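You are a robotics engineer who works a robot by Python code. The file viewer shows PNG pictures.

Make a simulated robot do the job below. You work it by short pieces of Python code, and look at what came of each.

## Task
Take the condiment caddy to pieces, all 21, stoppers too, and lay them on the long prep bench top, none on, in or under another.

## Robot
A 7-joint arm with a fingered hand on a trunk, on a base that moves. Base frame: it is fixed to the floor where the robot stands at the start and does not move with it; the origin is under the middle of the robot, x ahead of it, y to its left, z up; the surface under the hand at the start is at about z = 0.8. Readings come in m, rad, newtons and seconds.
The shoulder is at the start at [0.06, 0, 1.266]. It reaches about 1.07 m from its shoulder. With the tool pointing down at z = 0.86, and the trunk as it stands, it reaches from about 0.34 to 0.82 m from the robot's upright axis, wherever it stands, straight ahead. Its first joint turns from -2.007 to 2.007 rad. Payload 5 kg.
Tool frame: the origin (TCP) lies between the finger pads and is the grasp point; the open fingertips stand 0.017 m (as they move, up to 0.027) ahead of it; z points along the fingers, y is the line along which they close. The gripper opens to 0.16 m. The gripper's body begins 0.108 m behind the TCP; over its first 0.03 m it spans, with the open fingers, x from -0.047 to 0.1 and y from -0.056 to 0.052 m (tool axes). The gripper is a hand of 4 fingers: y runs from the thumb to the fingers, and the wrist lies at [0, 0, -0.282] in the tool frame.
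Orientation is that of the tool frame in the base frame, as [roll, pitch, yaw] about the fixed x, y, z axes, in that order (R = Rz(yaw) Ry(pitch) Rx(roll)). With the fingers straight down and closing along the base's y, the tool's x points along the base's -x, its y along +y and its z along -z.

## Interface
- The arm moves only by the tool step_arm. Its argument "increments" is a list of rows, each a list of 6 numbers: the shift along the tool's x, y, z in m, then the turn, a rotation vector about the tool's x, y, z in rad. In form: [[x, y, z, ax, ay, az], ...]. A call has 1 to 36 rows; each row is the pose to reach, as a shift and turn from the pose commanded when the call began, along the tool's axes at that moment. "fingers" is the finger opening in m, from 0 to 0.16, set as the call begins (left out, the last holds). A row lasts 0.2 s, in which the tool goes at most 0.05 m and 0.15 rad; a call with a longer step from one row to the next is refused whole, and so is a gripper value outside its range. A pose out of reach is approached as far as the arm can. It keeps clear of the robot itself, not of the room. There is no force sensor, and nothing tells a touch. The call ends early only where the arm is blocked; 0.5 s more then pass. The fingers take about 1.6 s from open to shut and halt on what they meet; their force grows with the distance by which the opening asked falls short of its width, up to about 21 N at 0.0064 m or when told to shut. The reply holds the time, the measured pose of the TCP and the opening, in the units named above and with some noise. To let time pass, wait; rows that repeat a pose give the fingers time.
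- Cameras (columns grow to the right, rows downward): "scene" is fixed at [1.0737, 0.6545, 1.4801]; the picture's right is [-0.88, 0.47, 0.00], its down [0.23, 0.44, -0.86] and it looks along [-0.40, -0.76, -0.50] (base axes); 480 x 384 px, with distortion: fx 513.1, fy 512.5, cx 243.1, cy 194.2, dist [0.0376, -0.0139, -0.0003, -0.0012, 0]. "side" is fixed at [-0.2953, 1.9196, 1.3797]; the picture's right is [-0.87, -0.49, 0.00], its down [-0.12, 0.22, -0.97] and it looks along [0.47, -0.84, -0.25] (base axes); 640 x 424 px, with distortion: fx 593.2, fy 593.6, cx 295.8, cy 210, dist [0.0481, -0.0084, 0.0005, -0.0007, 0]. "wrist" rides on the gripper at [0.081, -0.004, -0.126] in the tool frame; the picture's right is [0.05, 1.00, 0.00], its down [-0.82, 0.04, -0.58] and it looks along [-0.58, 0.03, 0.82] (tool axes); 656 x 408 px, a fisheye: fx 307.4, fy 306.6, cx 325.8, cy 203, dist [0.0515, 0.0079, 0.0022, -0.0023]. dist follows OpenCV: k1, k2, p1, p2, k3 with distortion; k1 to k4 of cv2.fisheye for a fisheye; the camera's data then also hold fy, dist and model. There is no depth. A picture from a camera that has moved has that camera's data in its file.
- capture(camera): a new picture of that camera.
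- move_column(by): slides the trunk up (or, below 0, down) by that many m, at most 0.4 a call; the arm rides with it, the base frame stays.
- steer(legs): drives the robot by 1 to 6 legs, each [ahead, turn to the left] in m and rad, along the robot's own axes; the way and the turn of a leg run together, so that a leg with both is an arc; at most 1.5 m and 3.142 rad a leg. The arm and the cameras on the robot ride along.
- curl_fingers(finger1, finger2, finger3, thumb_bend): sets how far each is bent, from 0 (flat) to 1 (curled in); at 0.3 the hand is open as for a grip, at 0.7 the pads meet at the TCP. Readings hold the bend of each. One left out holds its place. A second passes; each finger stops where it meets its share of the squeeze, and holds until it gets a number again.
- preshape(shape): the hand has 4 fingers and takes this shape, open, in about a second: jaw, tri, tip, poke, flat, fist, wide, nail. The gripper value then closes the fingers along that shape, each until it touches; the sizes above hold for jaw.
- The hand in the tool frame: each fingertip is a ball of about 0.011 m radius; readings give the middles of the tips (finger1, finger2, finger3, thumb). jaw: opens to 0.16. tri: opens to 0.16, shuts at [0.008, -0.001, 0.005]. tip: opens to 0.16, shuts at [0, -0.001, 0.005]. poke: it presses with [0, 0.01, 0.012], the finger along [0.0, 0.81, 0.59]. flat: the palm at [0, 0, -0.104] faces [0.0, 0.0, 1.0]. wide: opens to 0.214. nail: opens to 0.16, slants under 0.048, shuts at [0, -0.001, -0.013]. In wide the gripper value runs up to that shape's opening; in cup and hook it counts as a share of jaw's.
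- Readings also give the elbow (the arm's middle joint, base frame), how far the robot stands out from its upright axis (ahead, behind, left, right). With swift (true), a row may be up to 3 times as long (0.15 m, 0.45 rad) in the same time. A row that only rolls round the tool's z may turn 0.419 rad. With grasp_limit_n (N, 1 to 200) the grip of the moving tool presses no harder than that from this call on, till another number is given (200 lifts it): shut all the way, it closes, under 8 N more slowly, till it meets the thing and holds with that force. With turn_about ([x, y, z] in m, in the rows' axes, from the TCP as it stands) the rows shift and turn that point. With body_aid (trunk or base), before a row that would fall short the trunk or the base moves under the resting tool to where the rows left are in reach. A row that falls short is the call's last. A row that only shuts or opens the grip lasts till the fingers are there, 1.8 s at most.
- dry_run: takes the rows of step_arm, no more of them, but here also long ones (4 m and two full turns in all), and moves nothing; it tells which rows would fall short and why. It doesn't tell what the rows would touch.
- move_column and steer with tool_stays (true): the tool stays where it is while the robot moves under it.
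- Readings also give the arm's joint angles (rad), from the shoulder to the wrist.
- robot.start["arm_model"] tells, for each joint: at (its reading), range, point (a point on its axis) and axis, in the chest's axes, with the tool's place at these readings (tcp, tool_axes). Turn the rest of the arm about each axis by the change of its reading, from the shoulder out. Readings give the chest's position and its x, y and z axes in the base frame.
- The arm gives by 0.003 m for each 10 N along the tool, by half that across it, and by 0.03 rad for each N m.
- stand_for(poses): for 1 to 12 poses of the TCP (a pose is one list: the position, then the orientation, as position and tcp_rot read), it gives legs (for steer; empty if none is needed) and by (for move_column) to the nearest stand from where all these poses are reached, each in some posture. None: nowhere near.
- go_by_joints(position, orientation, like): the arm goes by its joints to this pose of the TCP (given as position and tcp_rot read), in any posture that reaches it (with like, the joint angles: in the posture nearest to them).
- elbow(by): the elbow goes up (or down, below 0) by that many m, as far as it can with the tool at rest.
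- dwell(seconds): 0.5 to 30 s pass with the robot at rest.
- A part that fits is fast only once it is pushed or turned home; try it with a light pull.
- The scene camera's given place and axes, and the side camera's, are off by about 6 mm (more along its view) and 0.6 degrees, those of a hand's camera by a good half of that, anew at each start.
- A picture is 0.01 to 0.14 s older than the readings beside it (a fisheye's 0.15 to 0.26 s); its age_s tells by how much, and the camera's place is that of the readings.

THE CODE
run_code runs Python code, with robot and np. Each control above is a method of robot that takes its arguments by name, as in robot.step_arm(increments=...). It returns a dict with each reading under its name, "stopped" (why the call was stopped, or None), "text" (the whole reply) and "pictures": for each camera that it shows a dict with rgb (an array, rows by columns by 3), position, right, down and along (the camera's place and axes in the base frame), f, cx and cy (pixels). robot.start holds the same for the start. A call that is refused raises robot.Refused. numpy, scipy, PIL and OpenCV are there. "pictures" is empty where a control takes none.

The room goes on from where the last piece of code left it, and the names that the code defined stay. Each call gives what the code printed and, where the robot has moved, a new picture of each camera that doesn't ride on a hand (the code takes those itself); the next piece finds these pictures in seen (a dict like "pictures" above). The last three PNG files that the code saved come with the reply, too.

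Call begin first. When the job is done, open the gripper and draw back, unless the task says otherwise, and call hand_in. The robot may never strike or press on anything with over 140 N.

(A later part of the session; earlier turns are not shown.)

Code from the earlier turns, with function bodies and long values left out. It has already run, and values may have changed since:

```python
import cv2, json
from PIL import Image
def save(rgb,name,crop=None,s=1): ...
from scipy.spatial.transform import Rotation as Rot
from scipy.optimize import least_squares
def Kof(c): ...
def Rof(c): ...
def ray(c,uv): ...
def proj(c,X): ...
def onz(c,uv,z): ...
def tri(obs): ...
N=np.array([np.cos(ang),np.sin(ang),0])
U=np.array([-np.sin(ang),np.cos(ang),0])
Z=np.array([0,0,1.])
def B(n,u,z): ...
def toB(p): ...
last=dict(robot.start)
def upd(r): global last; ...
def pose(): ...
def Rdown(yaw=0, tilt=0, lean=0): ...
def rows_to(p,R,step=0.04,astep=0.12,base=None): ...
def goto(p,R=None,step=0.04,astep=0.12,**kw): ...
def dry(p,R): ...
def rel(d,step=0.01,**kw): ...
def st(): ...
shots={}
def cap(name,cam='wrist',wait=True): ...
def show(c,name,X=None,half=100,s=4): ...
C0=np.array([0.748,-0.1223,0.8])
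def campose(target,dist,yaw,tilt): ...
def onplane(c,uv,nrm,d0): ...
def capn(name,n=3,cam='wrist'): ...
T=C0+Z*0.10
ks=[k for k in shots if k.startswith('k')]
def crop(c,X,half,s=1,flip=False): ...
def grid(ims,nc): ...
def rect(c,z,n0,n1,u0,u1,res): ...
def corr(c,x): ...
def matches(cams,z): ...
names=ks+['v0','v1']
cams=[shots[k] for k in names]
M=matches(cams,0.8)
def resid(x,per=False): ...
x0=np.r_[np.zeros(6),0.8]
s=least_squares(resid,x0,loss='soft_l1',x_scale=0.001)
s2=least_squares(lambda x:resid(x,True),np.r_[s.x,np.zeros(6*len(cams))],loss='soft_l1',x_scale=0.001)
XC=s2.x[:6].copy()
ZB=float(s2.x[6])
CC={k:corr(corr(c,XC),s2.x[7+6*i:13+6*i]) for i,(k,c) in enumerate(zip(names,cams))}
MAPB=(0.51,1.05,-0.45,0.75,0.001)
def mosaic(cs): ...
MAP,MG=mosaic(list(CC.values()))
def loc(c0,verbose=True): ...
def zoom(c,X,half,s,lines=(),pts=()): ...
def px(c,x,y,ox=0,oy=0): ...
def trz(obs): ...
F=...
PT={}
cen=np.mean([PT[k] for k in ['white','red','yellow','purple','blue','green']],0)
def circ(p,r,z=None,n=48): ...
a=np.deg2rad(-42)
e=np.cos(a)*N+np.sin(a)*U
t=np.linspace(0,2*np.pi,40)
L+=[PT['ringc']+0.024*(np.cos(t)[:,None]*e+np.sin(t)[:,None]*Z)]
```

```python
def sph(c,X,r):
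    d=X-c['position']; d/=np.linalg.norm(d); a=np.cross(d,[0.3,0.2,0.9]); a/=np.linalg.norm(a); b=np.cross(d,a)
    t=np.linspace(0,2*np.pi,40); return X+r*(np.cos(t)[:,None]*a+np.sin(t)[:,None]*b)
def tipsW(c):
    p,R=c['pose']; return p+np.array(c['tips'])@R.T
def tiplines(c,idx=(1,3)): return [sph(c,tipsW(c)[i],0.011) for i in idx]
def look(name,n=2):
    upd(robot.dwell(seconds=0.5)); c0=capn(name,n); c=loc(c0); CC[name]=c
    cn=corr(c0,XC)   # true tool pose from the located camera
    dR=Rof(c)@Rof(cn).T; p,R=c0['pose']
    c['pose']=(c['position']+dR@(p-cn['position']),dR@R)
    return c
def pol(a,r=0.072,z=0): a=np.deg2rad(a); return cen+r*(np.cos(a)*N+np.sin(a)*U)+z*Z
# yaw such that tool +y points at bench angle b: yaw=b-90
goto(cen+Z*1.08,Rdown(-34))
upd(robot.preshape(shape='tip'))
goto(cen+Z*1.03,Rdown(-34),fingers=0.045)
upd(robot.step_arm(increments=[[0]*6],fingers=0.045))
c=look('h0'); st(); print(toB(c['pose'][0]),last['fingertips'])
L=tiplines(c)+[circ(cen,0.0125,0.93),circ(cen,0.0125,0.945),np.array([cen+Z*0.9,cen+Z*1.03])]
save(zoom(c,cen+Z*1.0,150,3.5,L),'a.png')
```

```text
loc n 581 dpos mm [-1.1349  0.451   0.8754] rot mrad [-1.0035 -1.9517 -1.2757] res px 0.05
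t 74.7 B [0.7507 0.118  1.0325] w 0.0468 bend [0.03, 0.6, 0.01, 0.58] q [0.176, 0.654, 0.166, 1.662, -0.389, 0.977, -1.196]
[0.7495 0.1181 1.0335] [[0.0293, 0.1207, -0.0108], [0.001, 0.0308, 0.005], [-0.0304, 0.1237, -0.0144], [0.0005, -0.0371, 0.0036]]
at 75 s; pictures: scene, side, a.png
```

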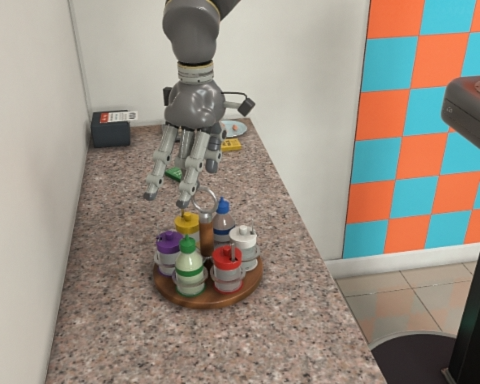

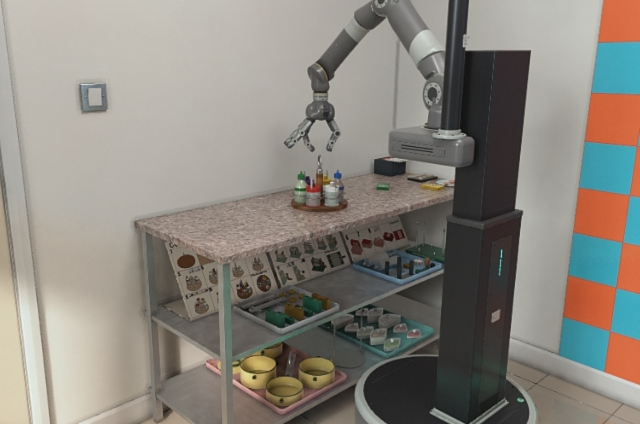

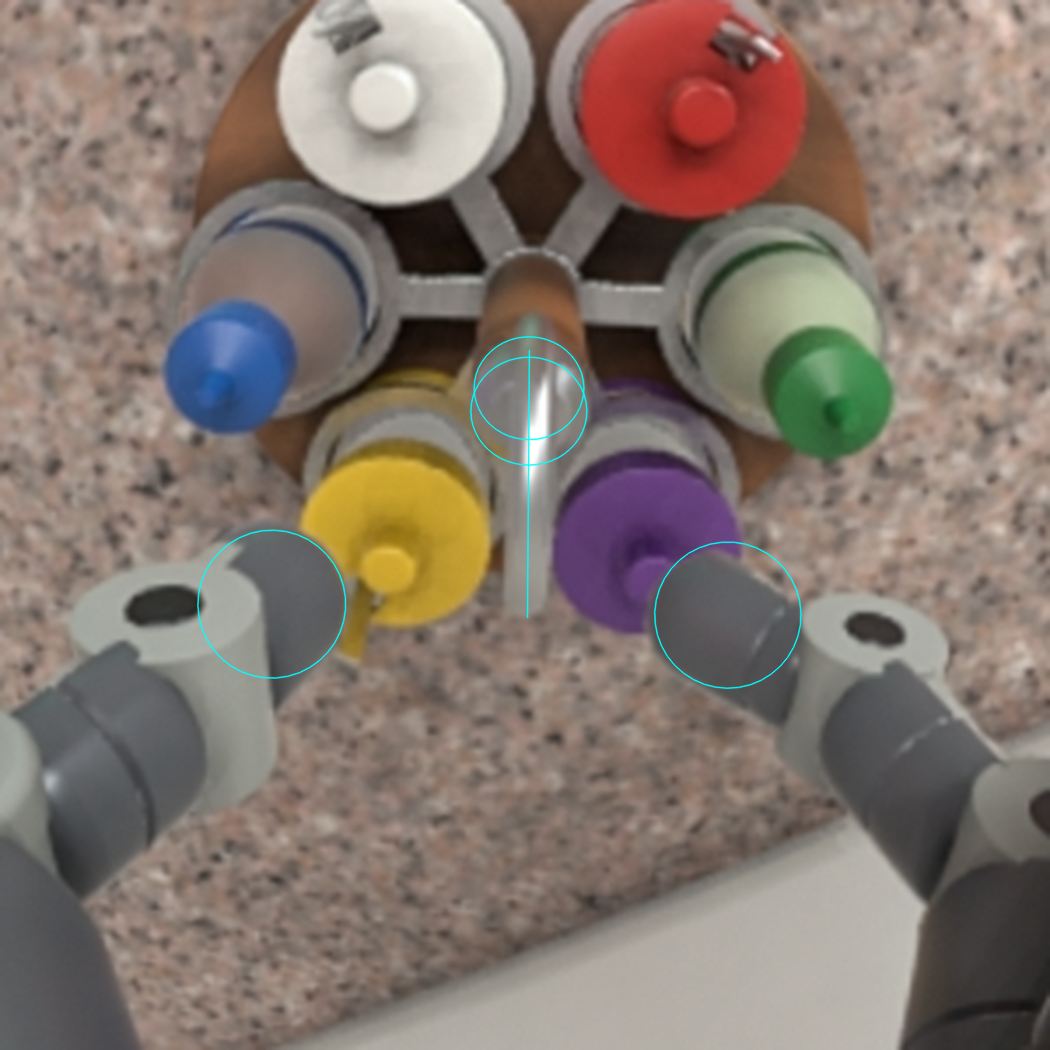

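```python
PO=np.array([0,-0.0015,0.005])
def tcp_for(X,R): return np.array(X)-R@PO
def pin(): p,R=pose(); return p+R@PO
def grip(w,lim=None,n=1):
    kw={} if lim is None else {'grasp_limit_n':lim}
    return upd(robot.step_arm(increments=[[0]*6]*n,fingers=w,**kw))
R=Rdown(-34)
goto(tcp_for(cen+Z*0.96,R),R,step=0.02)
goto(tcp_for(cen+Z*0.9385,R),R,step=0.01)
c=look('h1'); st(); print(toB(pin()))
L=tiplines(c)+[circ(cen,0.0125,0.93),circ(cen,0.0125,0.945)]
a=zoom(c,cen+Z*0.94,110,4,L)
grip(0,4,3); st(); print(last['fingertips'])
c=look('h2'); st(); L=tiplines(c)+[circ(cen,0.0125,0.93),circ(cen,0.0125,0.945)]
save(np.hstack([a,zoom(c,cen+Z*0.94,110,4,L)]),'a.png')
```

```text
loc n 435 dpos mm [-0.8143  1.3713  2.138 ] rot mrad [ 0.1082 -0.2253  1.1413] res px 0.07
t 77.4 B [0.751  0.12   0.9439] w 0.0464 bend [0.02, 0.59, 0.02, 0.58] q [0.152, 0.799, 0.143, 1.676, -0.377, 0.782, -1.1]
[0.7502 0.1187 0.9389]
t 79.6 B [0.7509 0.1196 0.9439] w 0.0232 bend [0.17, 0.65, 0.14, 0.64] q [0.152, 0.799, 0.143, 1.676, -0.377, 0.784, -1.1]
[[0.0293, 0.1072, -0.0016], [0.0001, 0.0211, 0.0063], [-0.0296, 0.1103, -0.0029], [0.0004, -0.025, 0.0038]]
loc n 417 dpos mm [-0.9201  1.4166  2.2325] rot mrad [ 0.0777 -0.2468  1.1533] res px 0.06
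t 80.1 B [0.7509 0.1197 0.9439] w 0.0234 bend [0.18, 0.65, 0.19, 0.64] q [0.152, 0.799, 0.143, 1.676, -0.377, 0.784, -1.1]
at 80 s; pictures: scene, side, a.png
```

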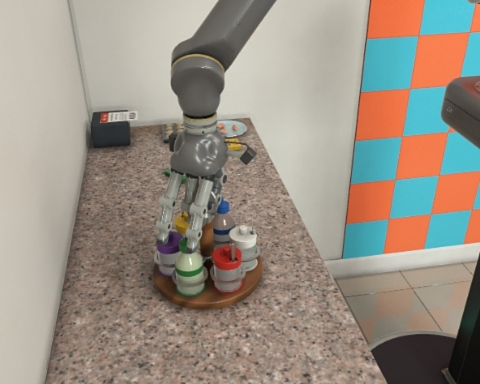

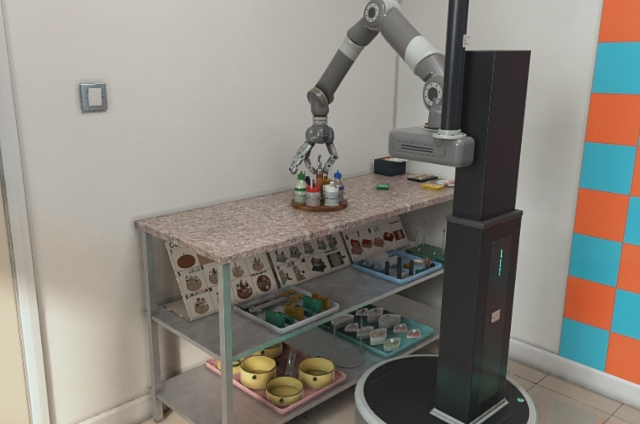

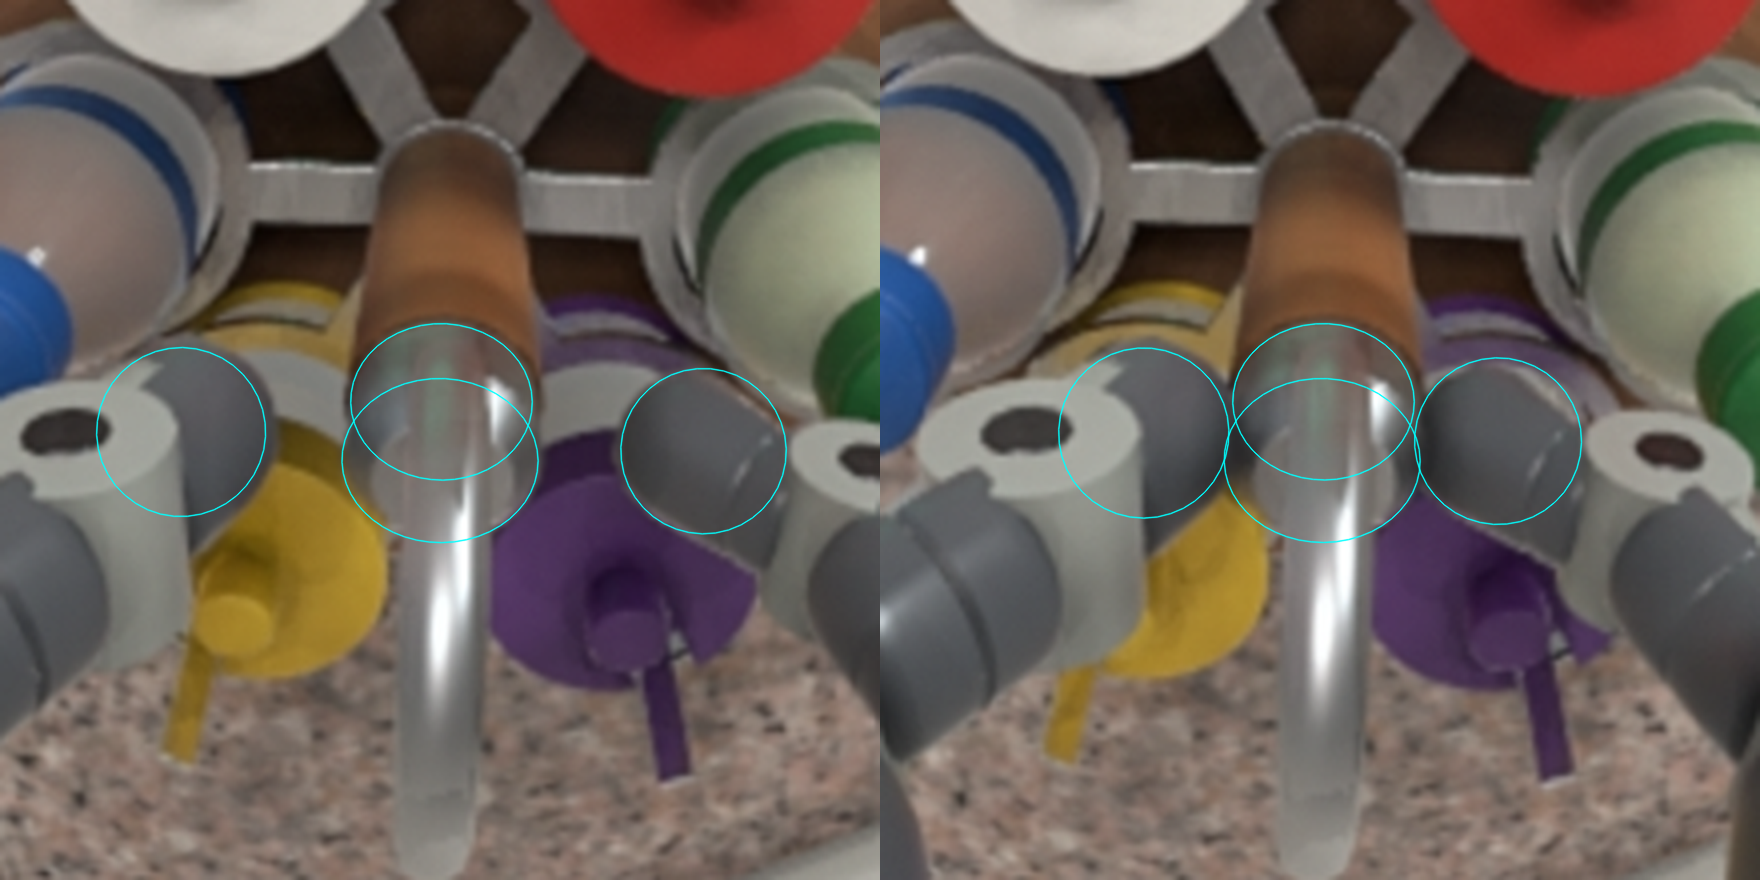

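```python
grip(0,6,2); st()
rel(Z*0.012,step=0.003); st()
c=look('h3'); st(); L=tiplines(c)+[circ(cen,0.0125,0.93),circ(cen,0.0125,0.945)]
save(zoom(c,cen+Z*0.94,110,4,L),'a.png')
def sv(name='b.png',X=None,half=70,s=6):
    X=cen+Z*0.92 if X is None else X
    a=capn('scene',2,'scene'); b=capn('side',2,'side')
    save(np.hstack([crop(a,X,half,s),crop(b,X,half//2,s*half/(half//2))]),name)
sv()
```

```text
t 81.0 B [0.7509 0.1197 0.9437] w 0.0236 bend [0.25, 0.65, 0.25, 0.64] q [0.152, 0.799, 0.143, 1.676, -0.377, 0.782, -1.1]
t 82.5 B [0.7505 0.1198 0.9558] w 0.0203 bend [0.24, 0.67, 0.25, 0.65] q [0.154, 0.777, 0.147, 1.677, -0.379, 0.805, -1.108]
loc n 433 dpos mm [-0.361  -0.0842  1.4043] rot mrad [ 0.4516 -0.5327  0.3949] res px 0.06
t 83.0 B [0.7504 0.1198 0.9558] w 0.0202 bend [0.2, 0.67, 0.21, 0.65] q [0.154, 0.777, 0.147, 1.677, -0.379, 0.805, -1.108]
at 83 s; pictures: scene, side, a.png, b.png
```

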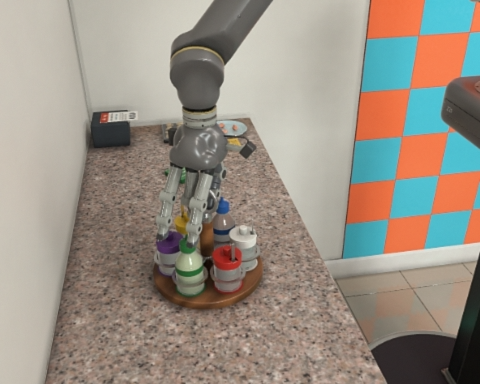

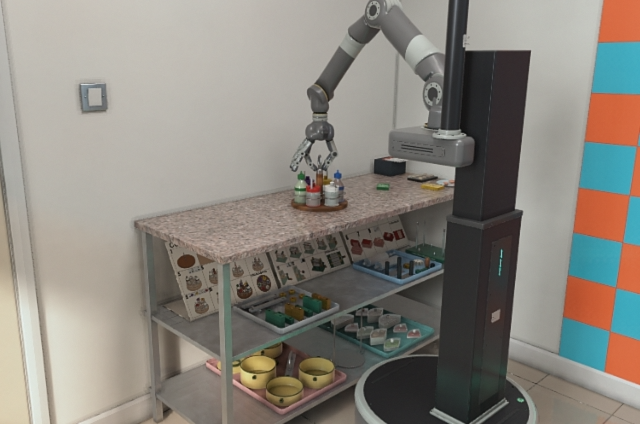

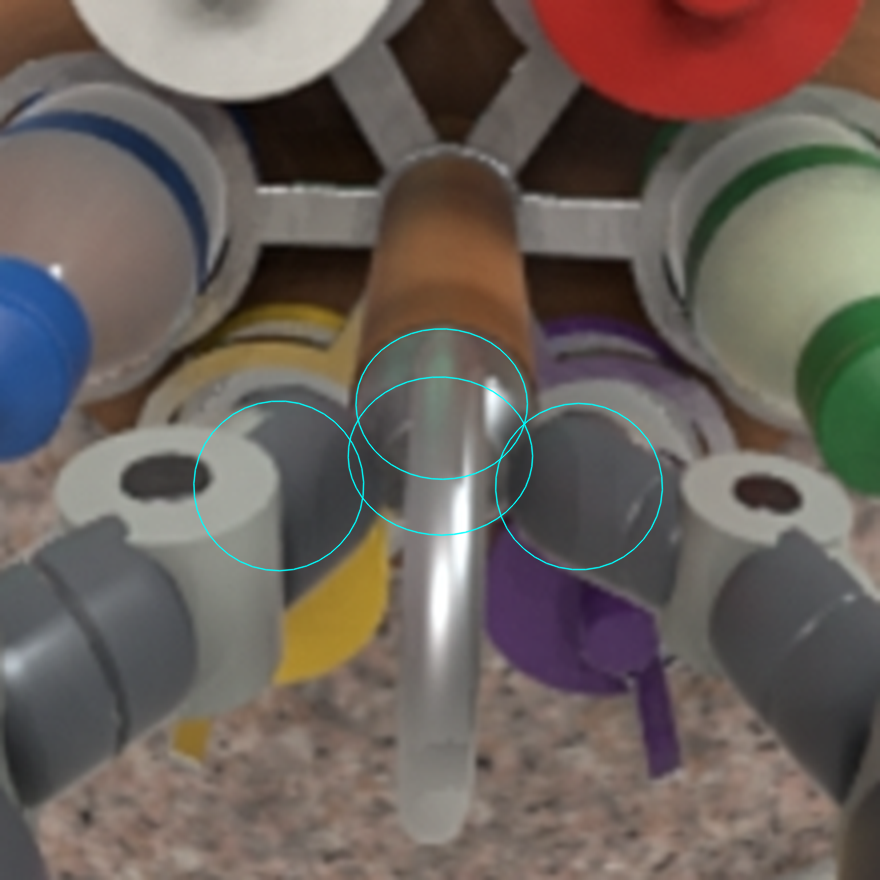

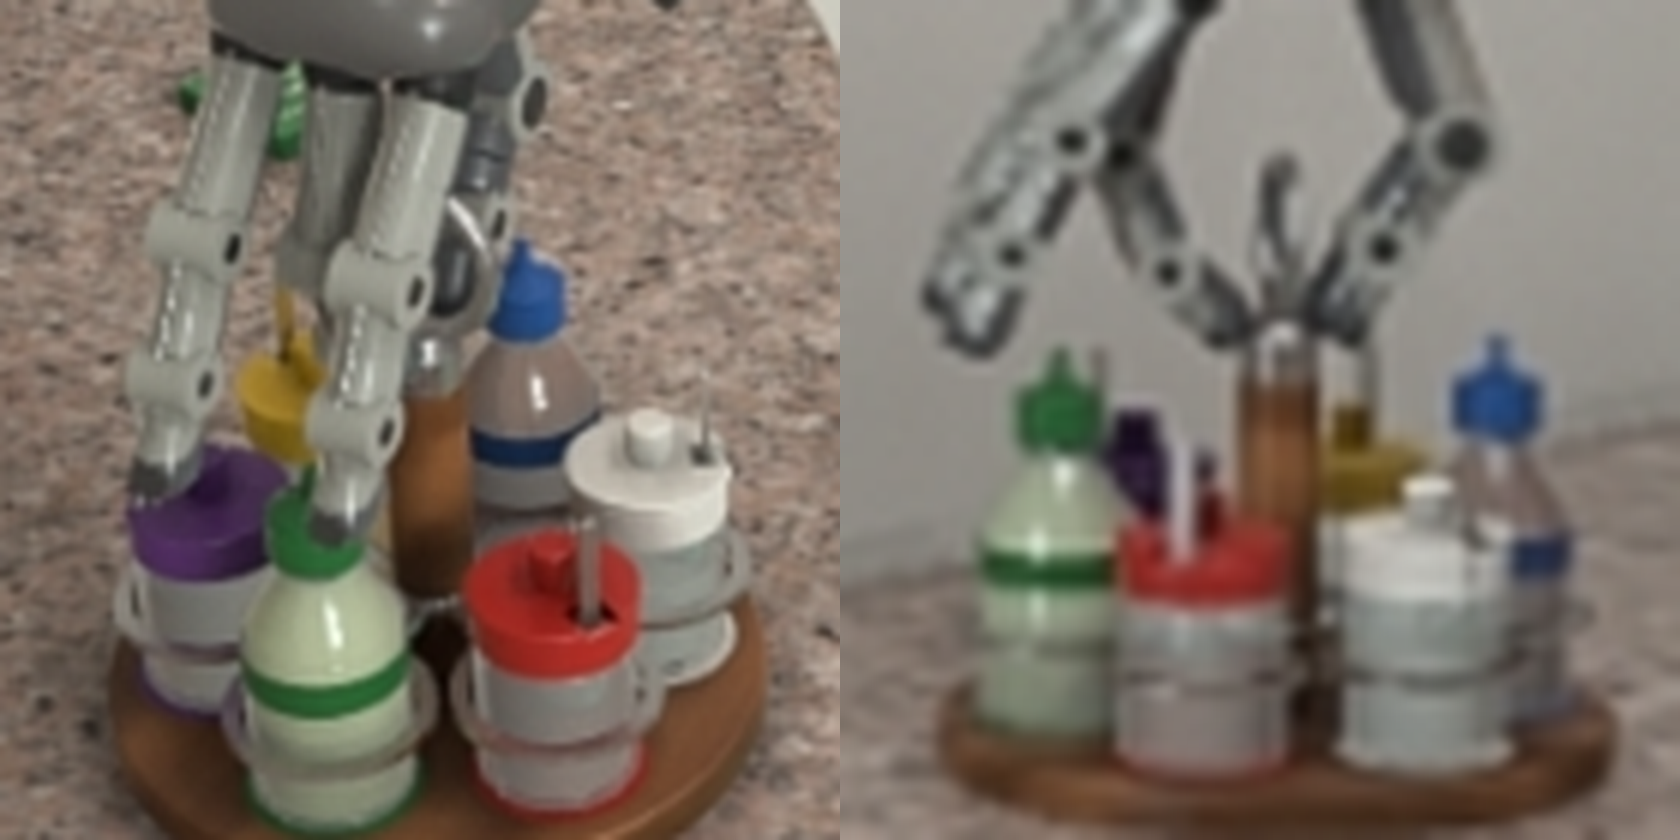

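```python
grip(0.05,200,2)
goto(tcp_for(cen+Z*1.035,R),R,step=0.02)
R=Rdown(-124)
goto(tcp_for(cen+Z*1.035,R),R,fingers=0.078)
goto(tcp_for(cen+Z*0.99,R),R,step=0.02)
goto(tcp_for(cen+Z*0.9755,R),R,step=0.01)
c=look('h4'); st(); print(toB(c['pose'][0]+c['pose'][1]@PO))
def ringl(a,z=0.976,r=0.025,p=None):
    p=cen if p is None else p
    a=np.deg2rad(a); e=np.cos(a)*N+np.sin(a)*U; t=np.linspace(0,2*np.pi,40)
    return p*[1,1,0]+Z*z+r*(np.cos(t)[:,None]*e+np.sin(t)[:,None]*Z)
save(zoom(c,cen+Z*0.96,150,3.5,tiplines(c)+[ringl(-34)]),'a.png')
```

```text
loc n 343 dpos mm [0.3959 0.542  1.106 ] rot mrad [ 2.9431 -3.2489 -1.2637] res px 0.04
t 91.6 B [0.7511 0.1188 0.9801] w 0.077 bend [0.01, 0.51, 0.02, 0.51] q [-0.077, 0.738, -0.171, 1.674, -0.054, 0.866, 0.178]
[0.7499 0.1208 0.976 ]
at 92 s; pictures: scene, side, a.png
```

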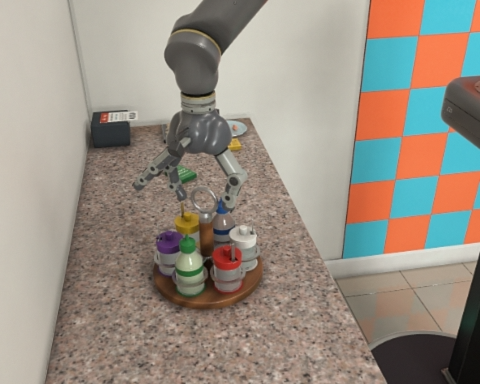

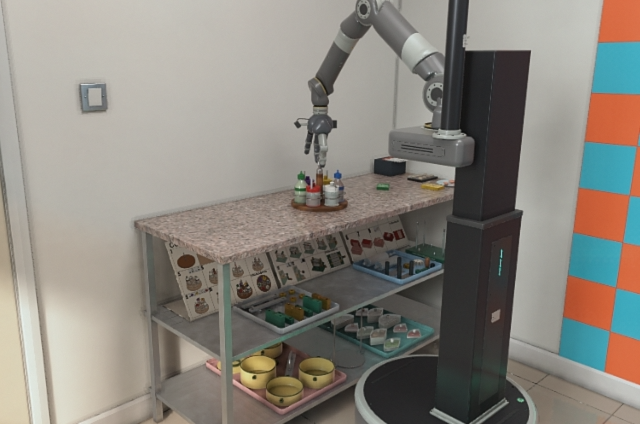

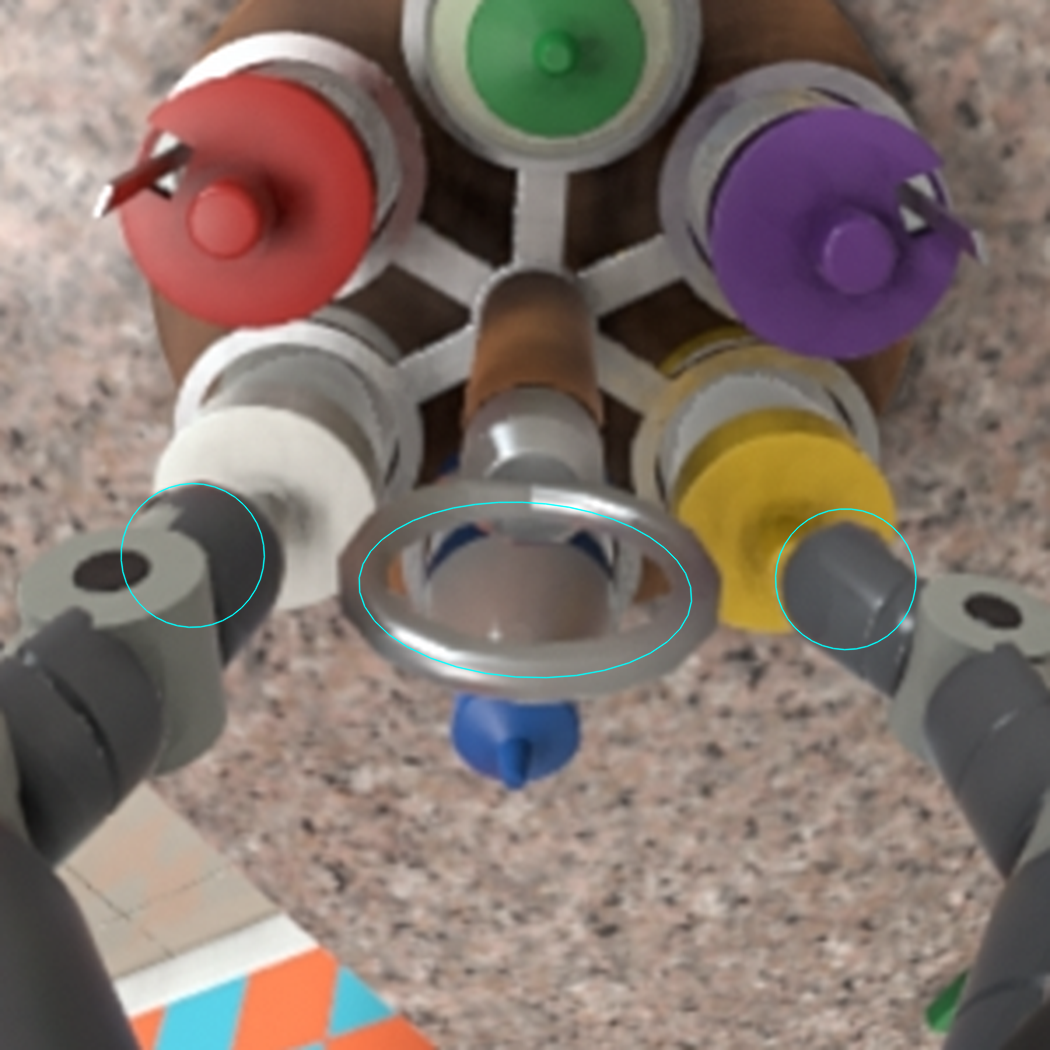

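```python
rel(-R[:,0]*0.0025+R[:,1]*0.0005)
grip(0,14,3); st()
def twist(deg,dz=0,step=0.08,**kw):
    # anticlockwise seen from above, about the pinch centre
    a=np.deg2rad(deg); n=int(np.ceil(abs(a)/step)); Rr=pose()[1]; ax=Rr.T@Z
    rows=[list(map(float,np.r_[ax*dz,ax*a]*(i+1)/n)) for i in range(n)]
    return upd(robot.step_arm(increments=rows,turn_about=list(map(float,PO)),**kw))
c=look('h5'); a=zoom(c,cen+Z*0.96,150,3,tiplines(c)+[ringl(-34)])
twist(25,step=0.05); st()
c=look('h6'); L=[circ(PT[k],0.007) for k in ['white','red','yellow','purple']]
save(np.hstack([a,zoom(c,cen+Z*0.96,150,3,L+[ringl(-9)])]),'a.png')
```

```text
t 94.2 B [0.7482 0.1162 0.9796] w 0.0531 bend [0.18, 0.57, 0.19, 0.56] q [-0.073, 0.737, -0.171, 1.679, -0.054, 0.862, 0.176]
loc n 331 dpos mm [ 1.2719 -0.8157  1.3692] rot mrad [ 1.8665 -1.3891 -0.8778] res px 0.05
t 97.1 B [0.7497 0.1167 0.9797] w 0.0261 bend [0.26, 0.69, 0.25, 0.64] q [0.003, 0.73, -0.065, 1.681, -0.161, 0.85, -0.182]
loc n 292 dpos mm [-0.33    0.3552  1.1427] rot mrad [ 1.98    2.3246 -0.4385] res px 0.05
at 98 s; pictures: scene, side, a.png
```

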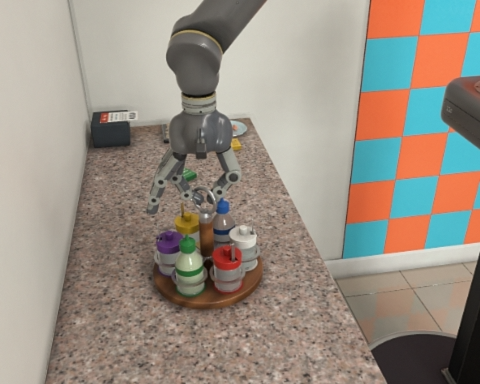

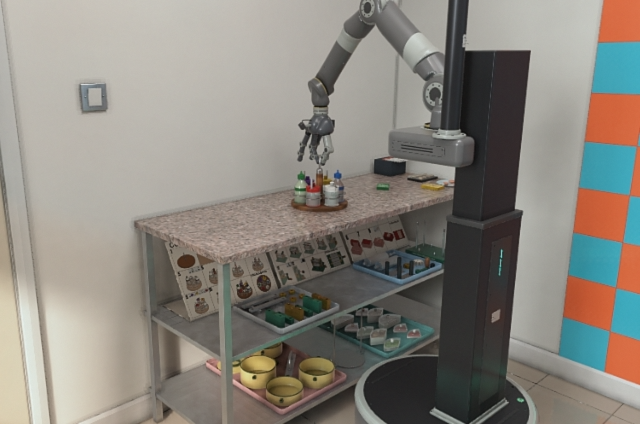

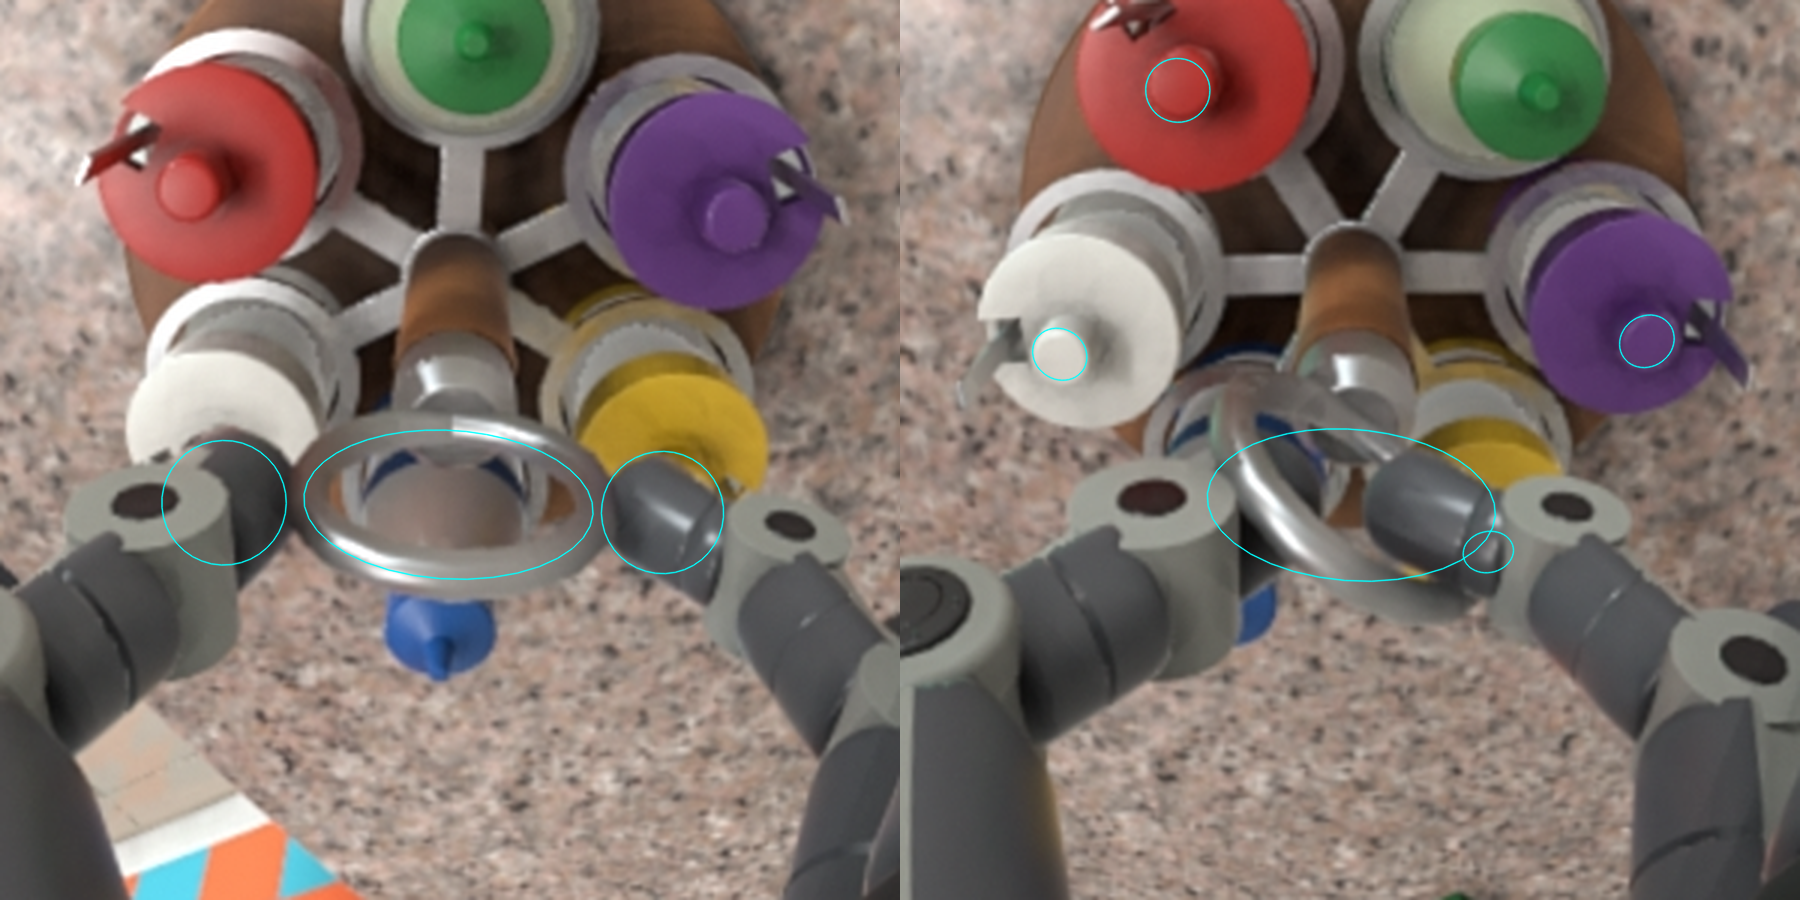

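```python
print(last['fingertips'])
grip(0.085,200,3); st()
R=pose()[1]
rel(Z*0.06,step=0.02)
c=look('h7')
L=[circ(PT[k],0.007) for k in ['white','red','yellow','purple']]
a=zoom(c,cen+Z*0.96,110,4,L+[ringl(-34),ringl(-64)])
save(a,'a.png'); sv()
```

```text
[[0.0296, 0.0949, 0.0037], [-0.0002, 0.0113, 0.0016], [-0.0306, 0.0977, 0.0043], [0.0001, -0.0158, 0.0008]]
t 99.0 B [0.7487 0.1163 0.9798] w 0.0849 bend [0.02, 0.49, 0.02, 0.49] q [0.0, 0.73, -0.066, 1.681, -0.159, 0.852, -0.173]
loc n 480 dpos mm [-0.4726  1.0656  0.4575] rot mrad [ 1.6529 -0.5148 -0.5358] res px 0.04
at 101 s; pictures: scene, side, a.png, b.png
```

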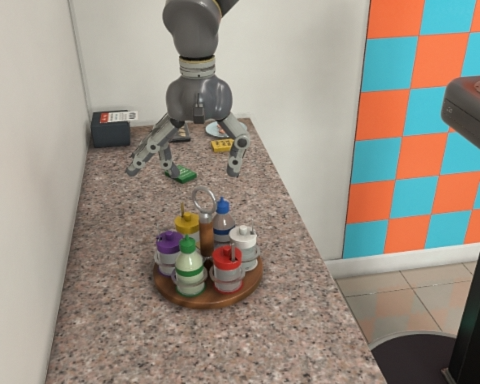

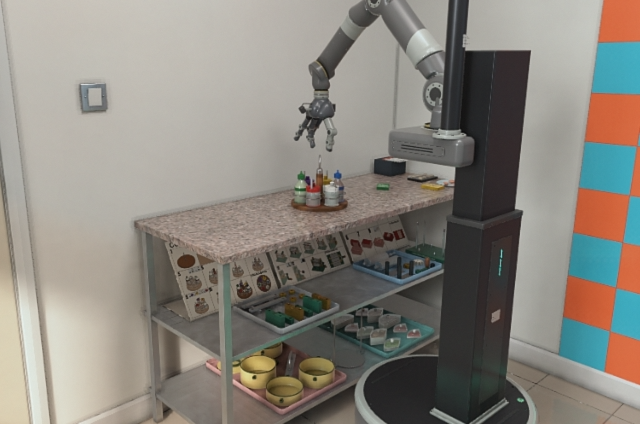

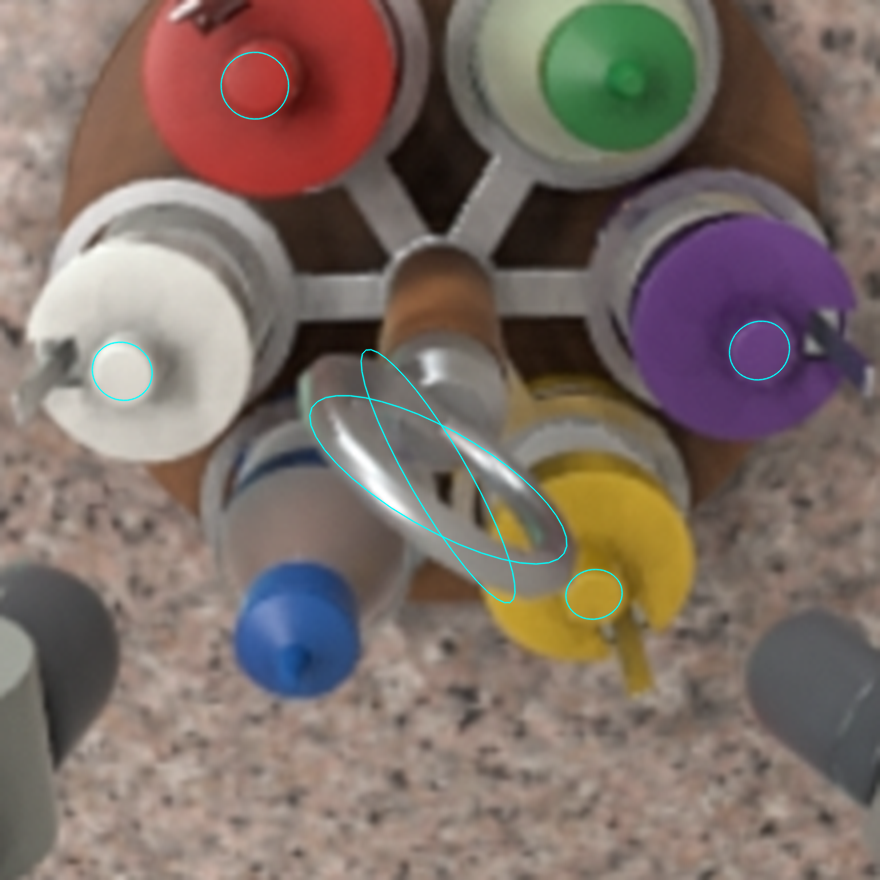

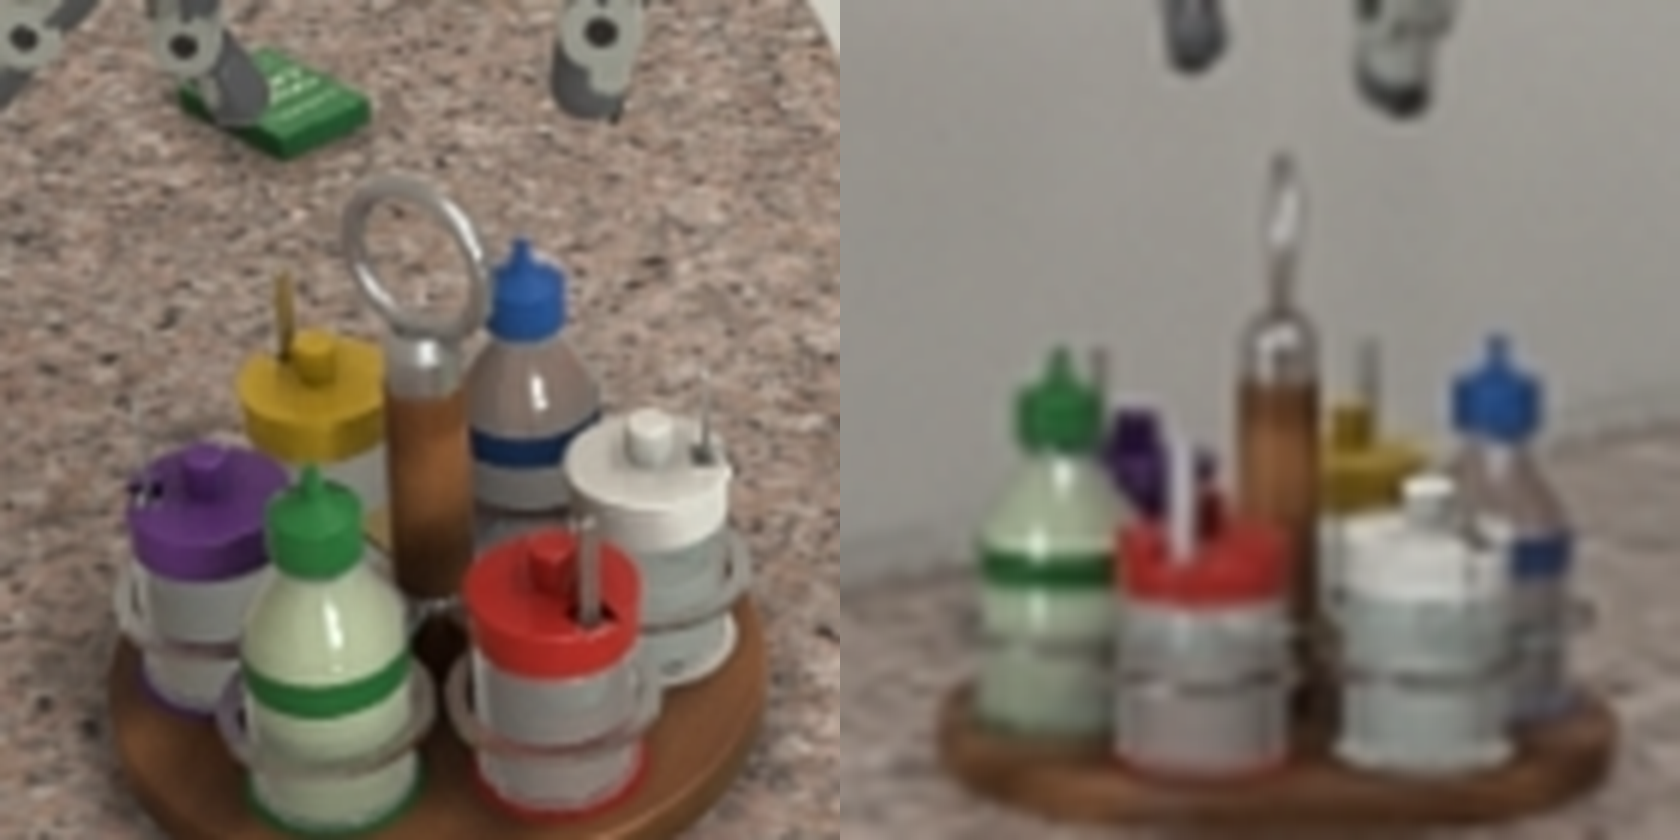

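```python
R=Rdown(-160); goto(tcp_for(cen+Z*1.04,R),R)
R=Rdown(-205); goto(tcp_for(cen+Z*1.04,R),R,fingers=0.035); st()
goto(tcp_for(cen+Z*0.99,R),R,step=0.02)
goto(tcp_for(cen+Z*0.9755,R),R,step=0.01)
c=look('h8'); print(toB(c['pose'][0]+c['pose'][1]@PO)); a=zoom(c,cen+Z*0.96,150,3,tiplines(c)+[ringl(-45)])
twist(39+30,step=0.05); st(); print(last['fingertips'])
c=look('h9'); L=[circ(PT[k],0.007) for k in ['white','red','yellow','purple']]
save(np.hstack([a,zoom(c,cen+Z*0.96,150,3,L+[ringl(-15)])]),'a.png')
```

```text
t 104.6 B [0.7504 0.1179 1.0461] w 0.0345 bend [0.03, 0.62, 0.02, 0.61] q [-0.337, 0.686, -0.531, 1.67, 0.143, 1.049, 1.361]
loc n 434 dpos mm [ 1.0498 -0.8761 -0.2528] rot mrad [ 2.2593 -5.0277 -1.2671] res px 0.08
[0.751  0.1187 0.9754]
t 112.1 B [0.7518 0.1181 0.9807] w 0.0365 bend [0.02, 0.61, 0.02, 0.61] q [-0.084, 0.738, -0.182, 1.674, -0.04, 0.866, 0.387]
[[0.0305, 0.1249, -0.0146], [0.0001, 0.0281, 0.0065], [-0.0302, 0.122, -0.0125], [-0.0002, -0.0312, 0.0037]]
loc n 348 dpos mm [ 1.2504 -0.2954  1.9145] rot mrad [ 2.5169 -1.6716 -0.3512] res px 0.05
at 113 s; pictures: scene, side, a.png
```

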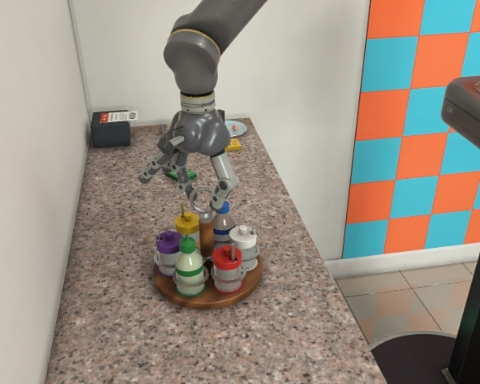

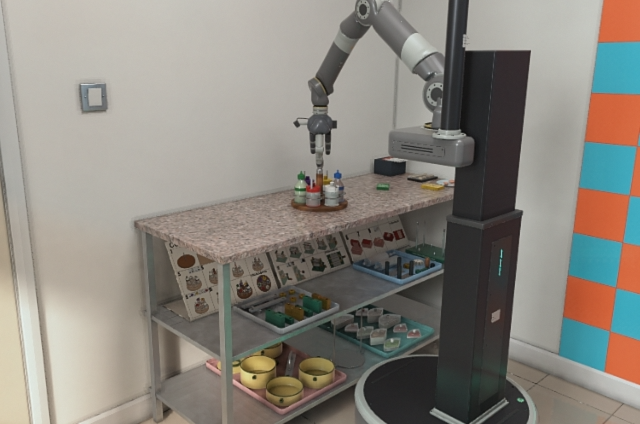

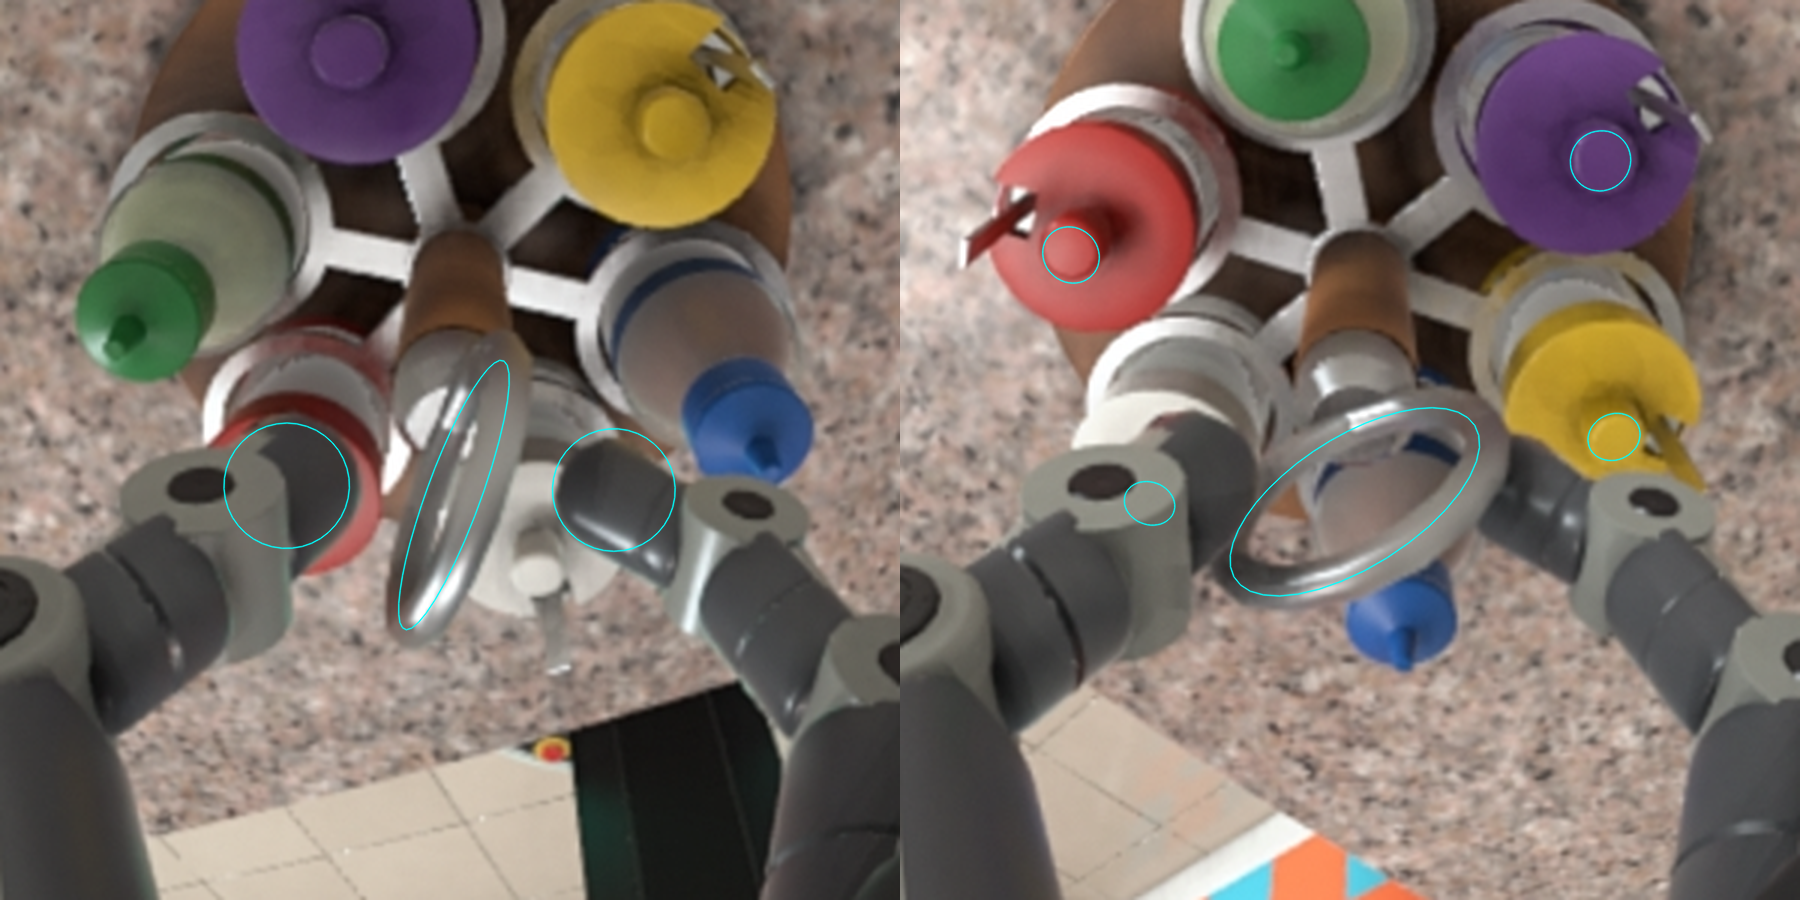

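```python
def keyturn(y0,y1,z,seg=40):
    n=int(np.ceil(abs(y1-y0)/seg))
    for y in np.linspace(y0,y1,n+1)[1:]:
        R=Rdown(y); r=goto(tcp_for(cen+Z*z,R),R,astep=0.08)
        if r.get('stopped'): break
keyturn(-136,29,0.976); st()
c=look('h10'); L=[circ(PT[k],0.007) for k in ['white','red','yellow','purple']]
save(zoom(c,cen+Z*0.96,150,3,L+[ringl(150),circ(cen,0.0125,0.928)]),'a.png'); sv()
```

```text
t 122.5 B [0.7493 0.1202 0.9816] w 0.0353 bend [0.02, 0.61, 0.02, 0.61] q [0.386, 0.784, 0.461, 1.677, -0.696, 0.922, -2.042]
loc n 426 dpos mm [-1.2013 -0.2378  0.6743] rot mrad [ 0.075  -1.1164 -0.7488] res px 0.04
at 123 s; pictures: scene, side, a.png, b.png
```

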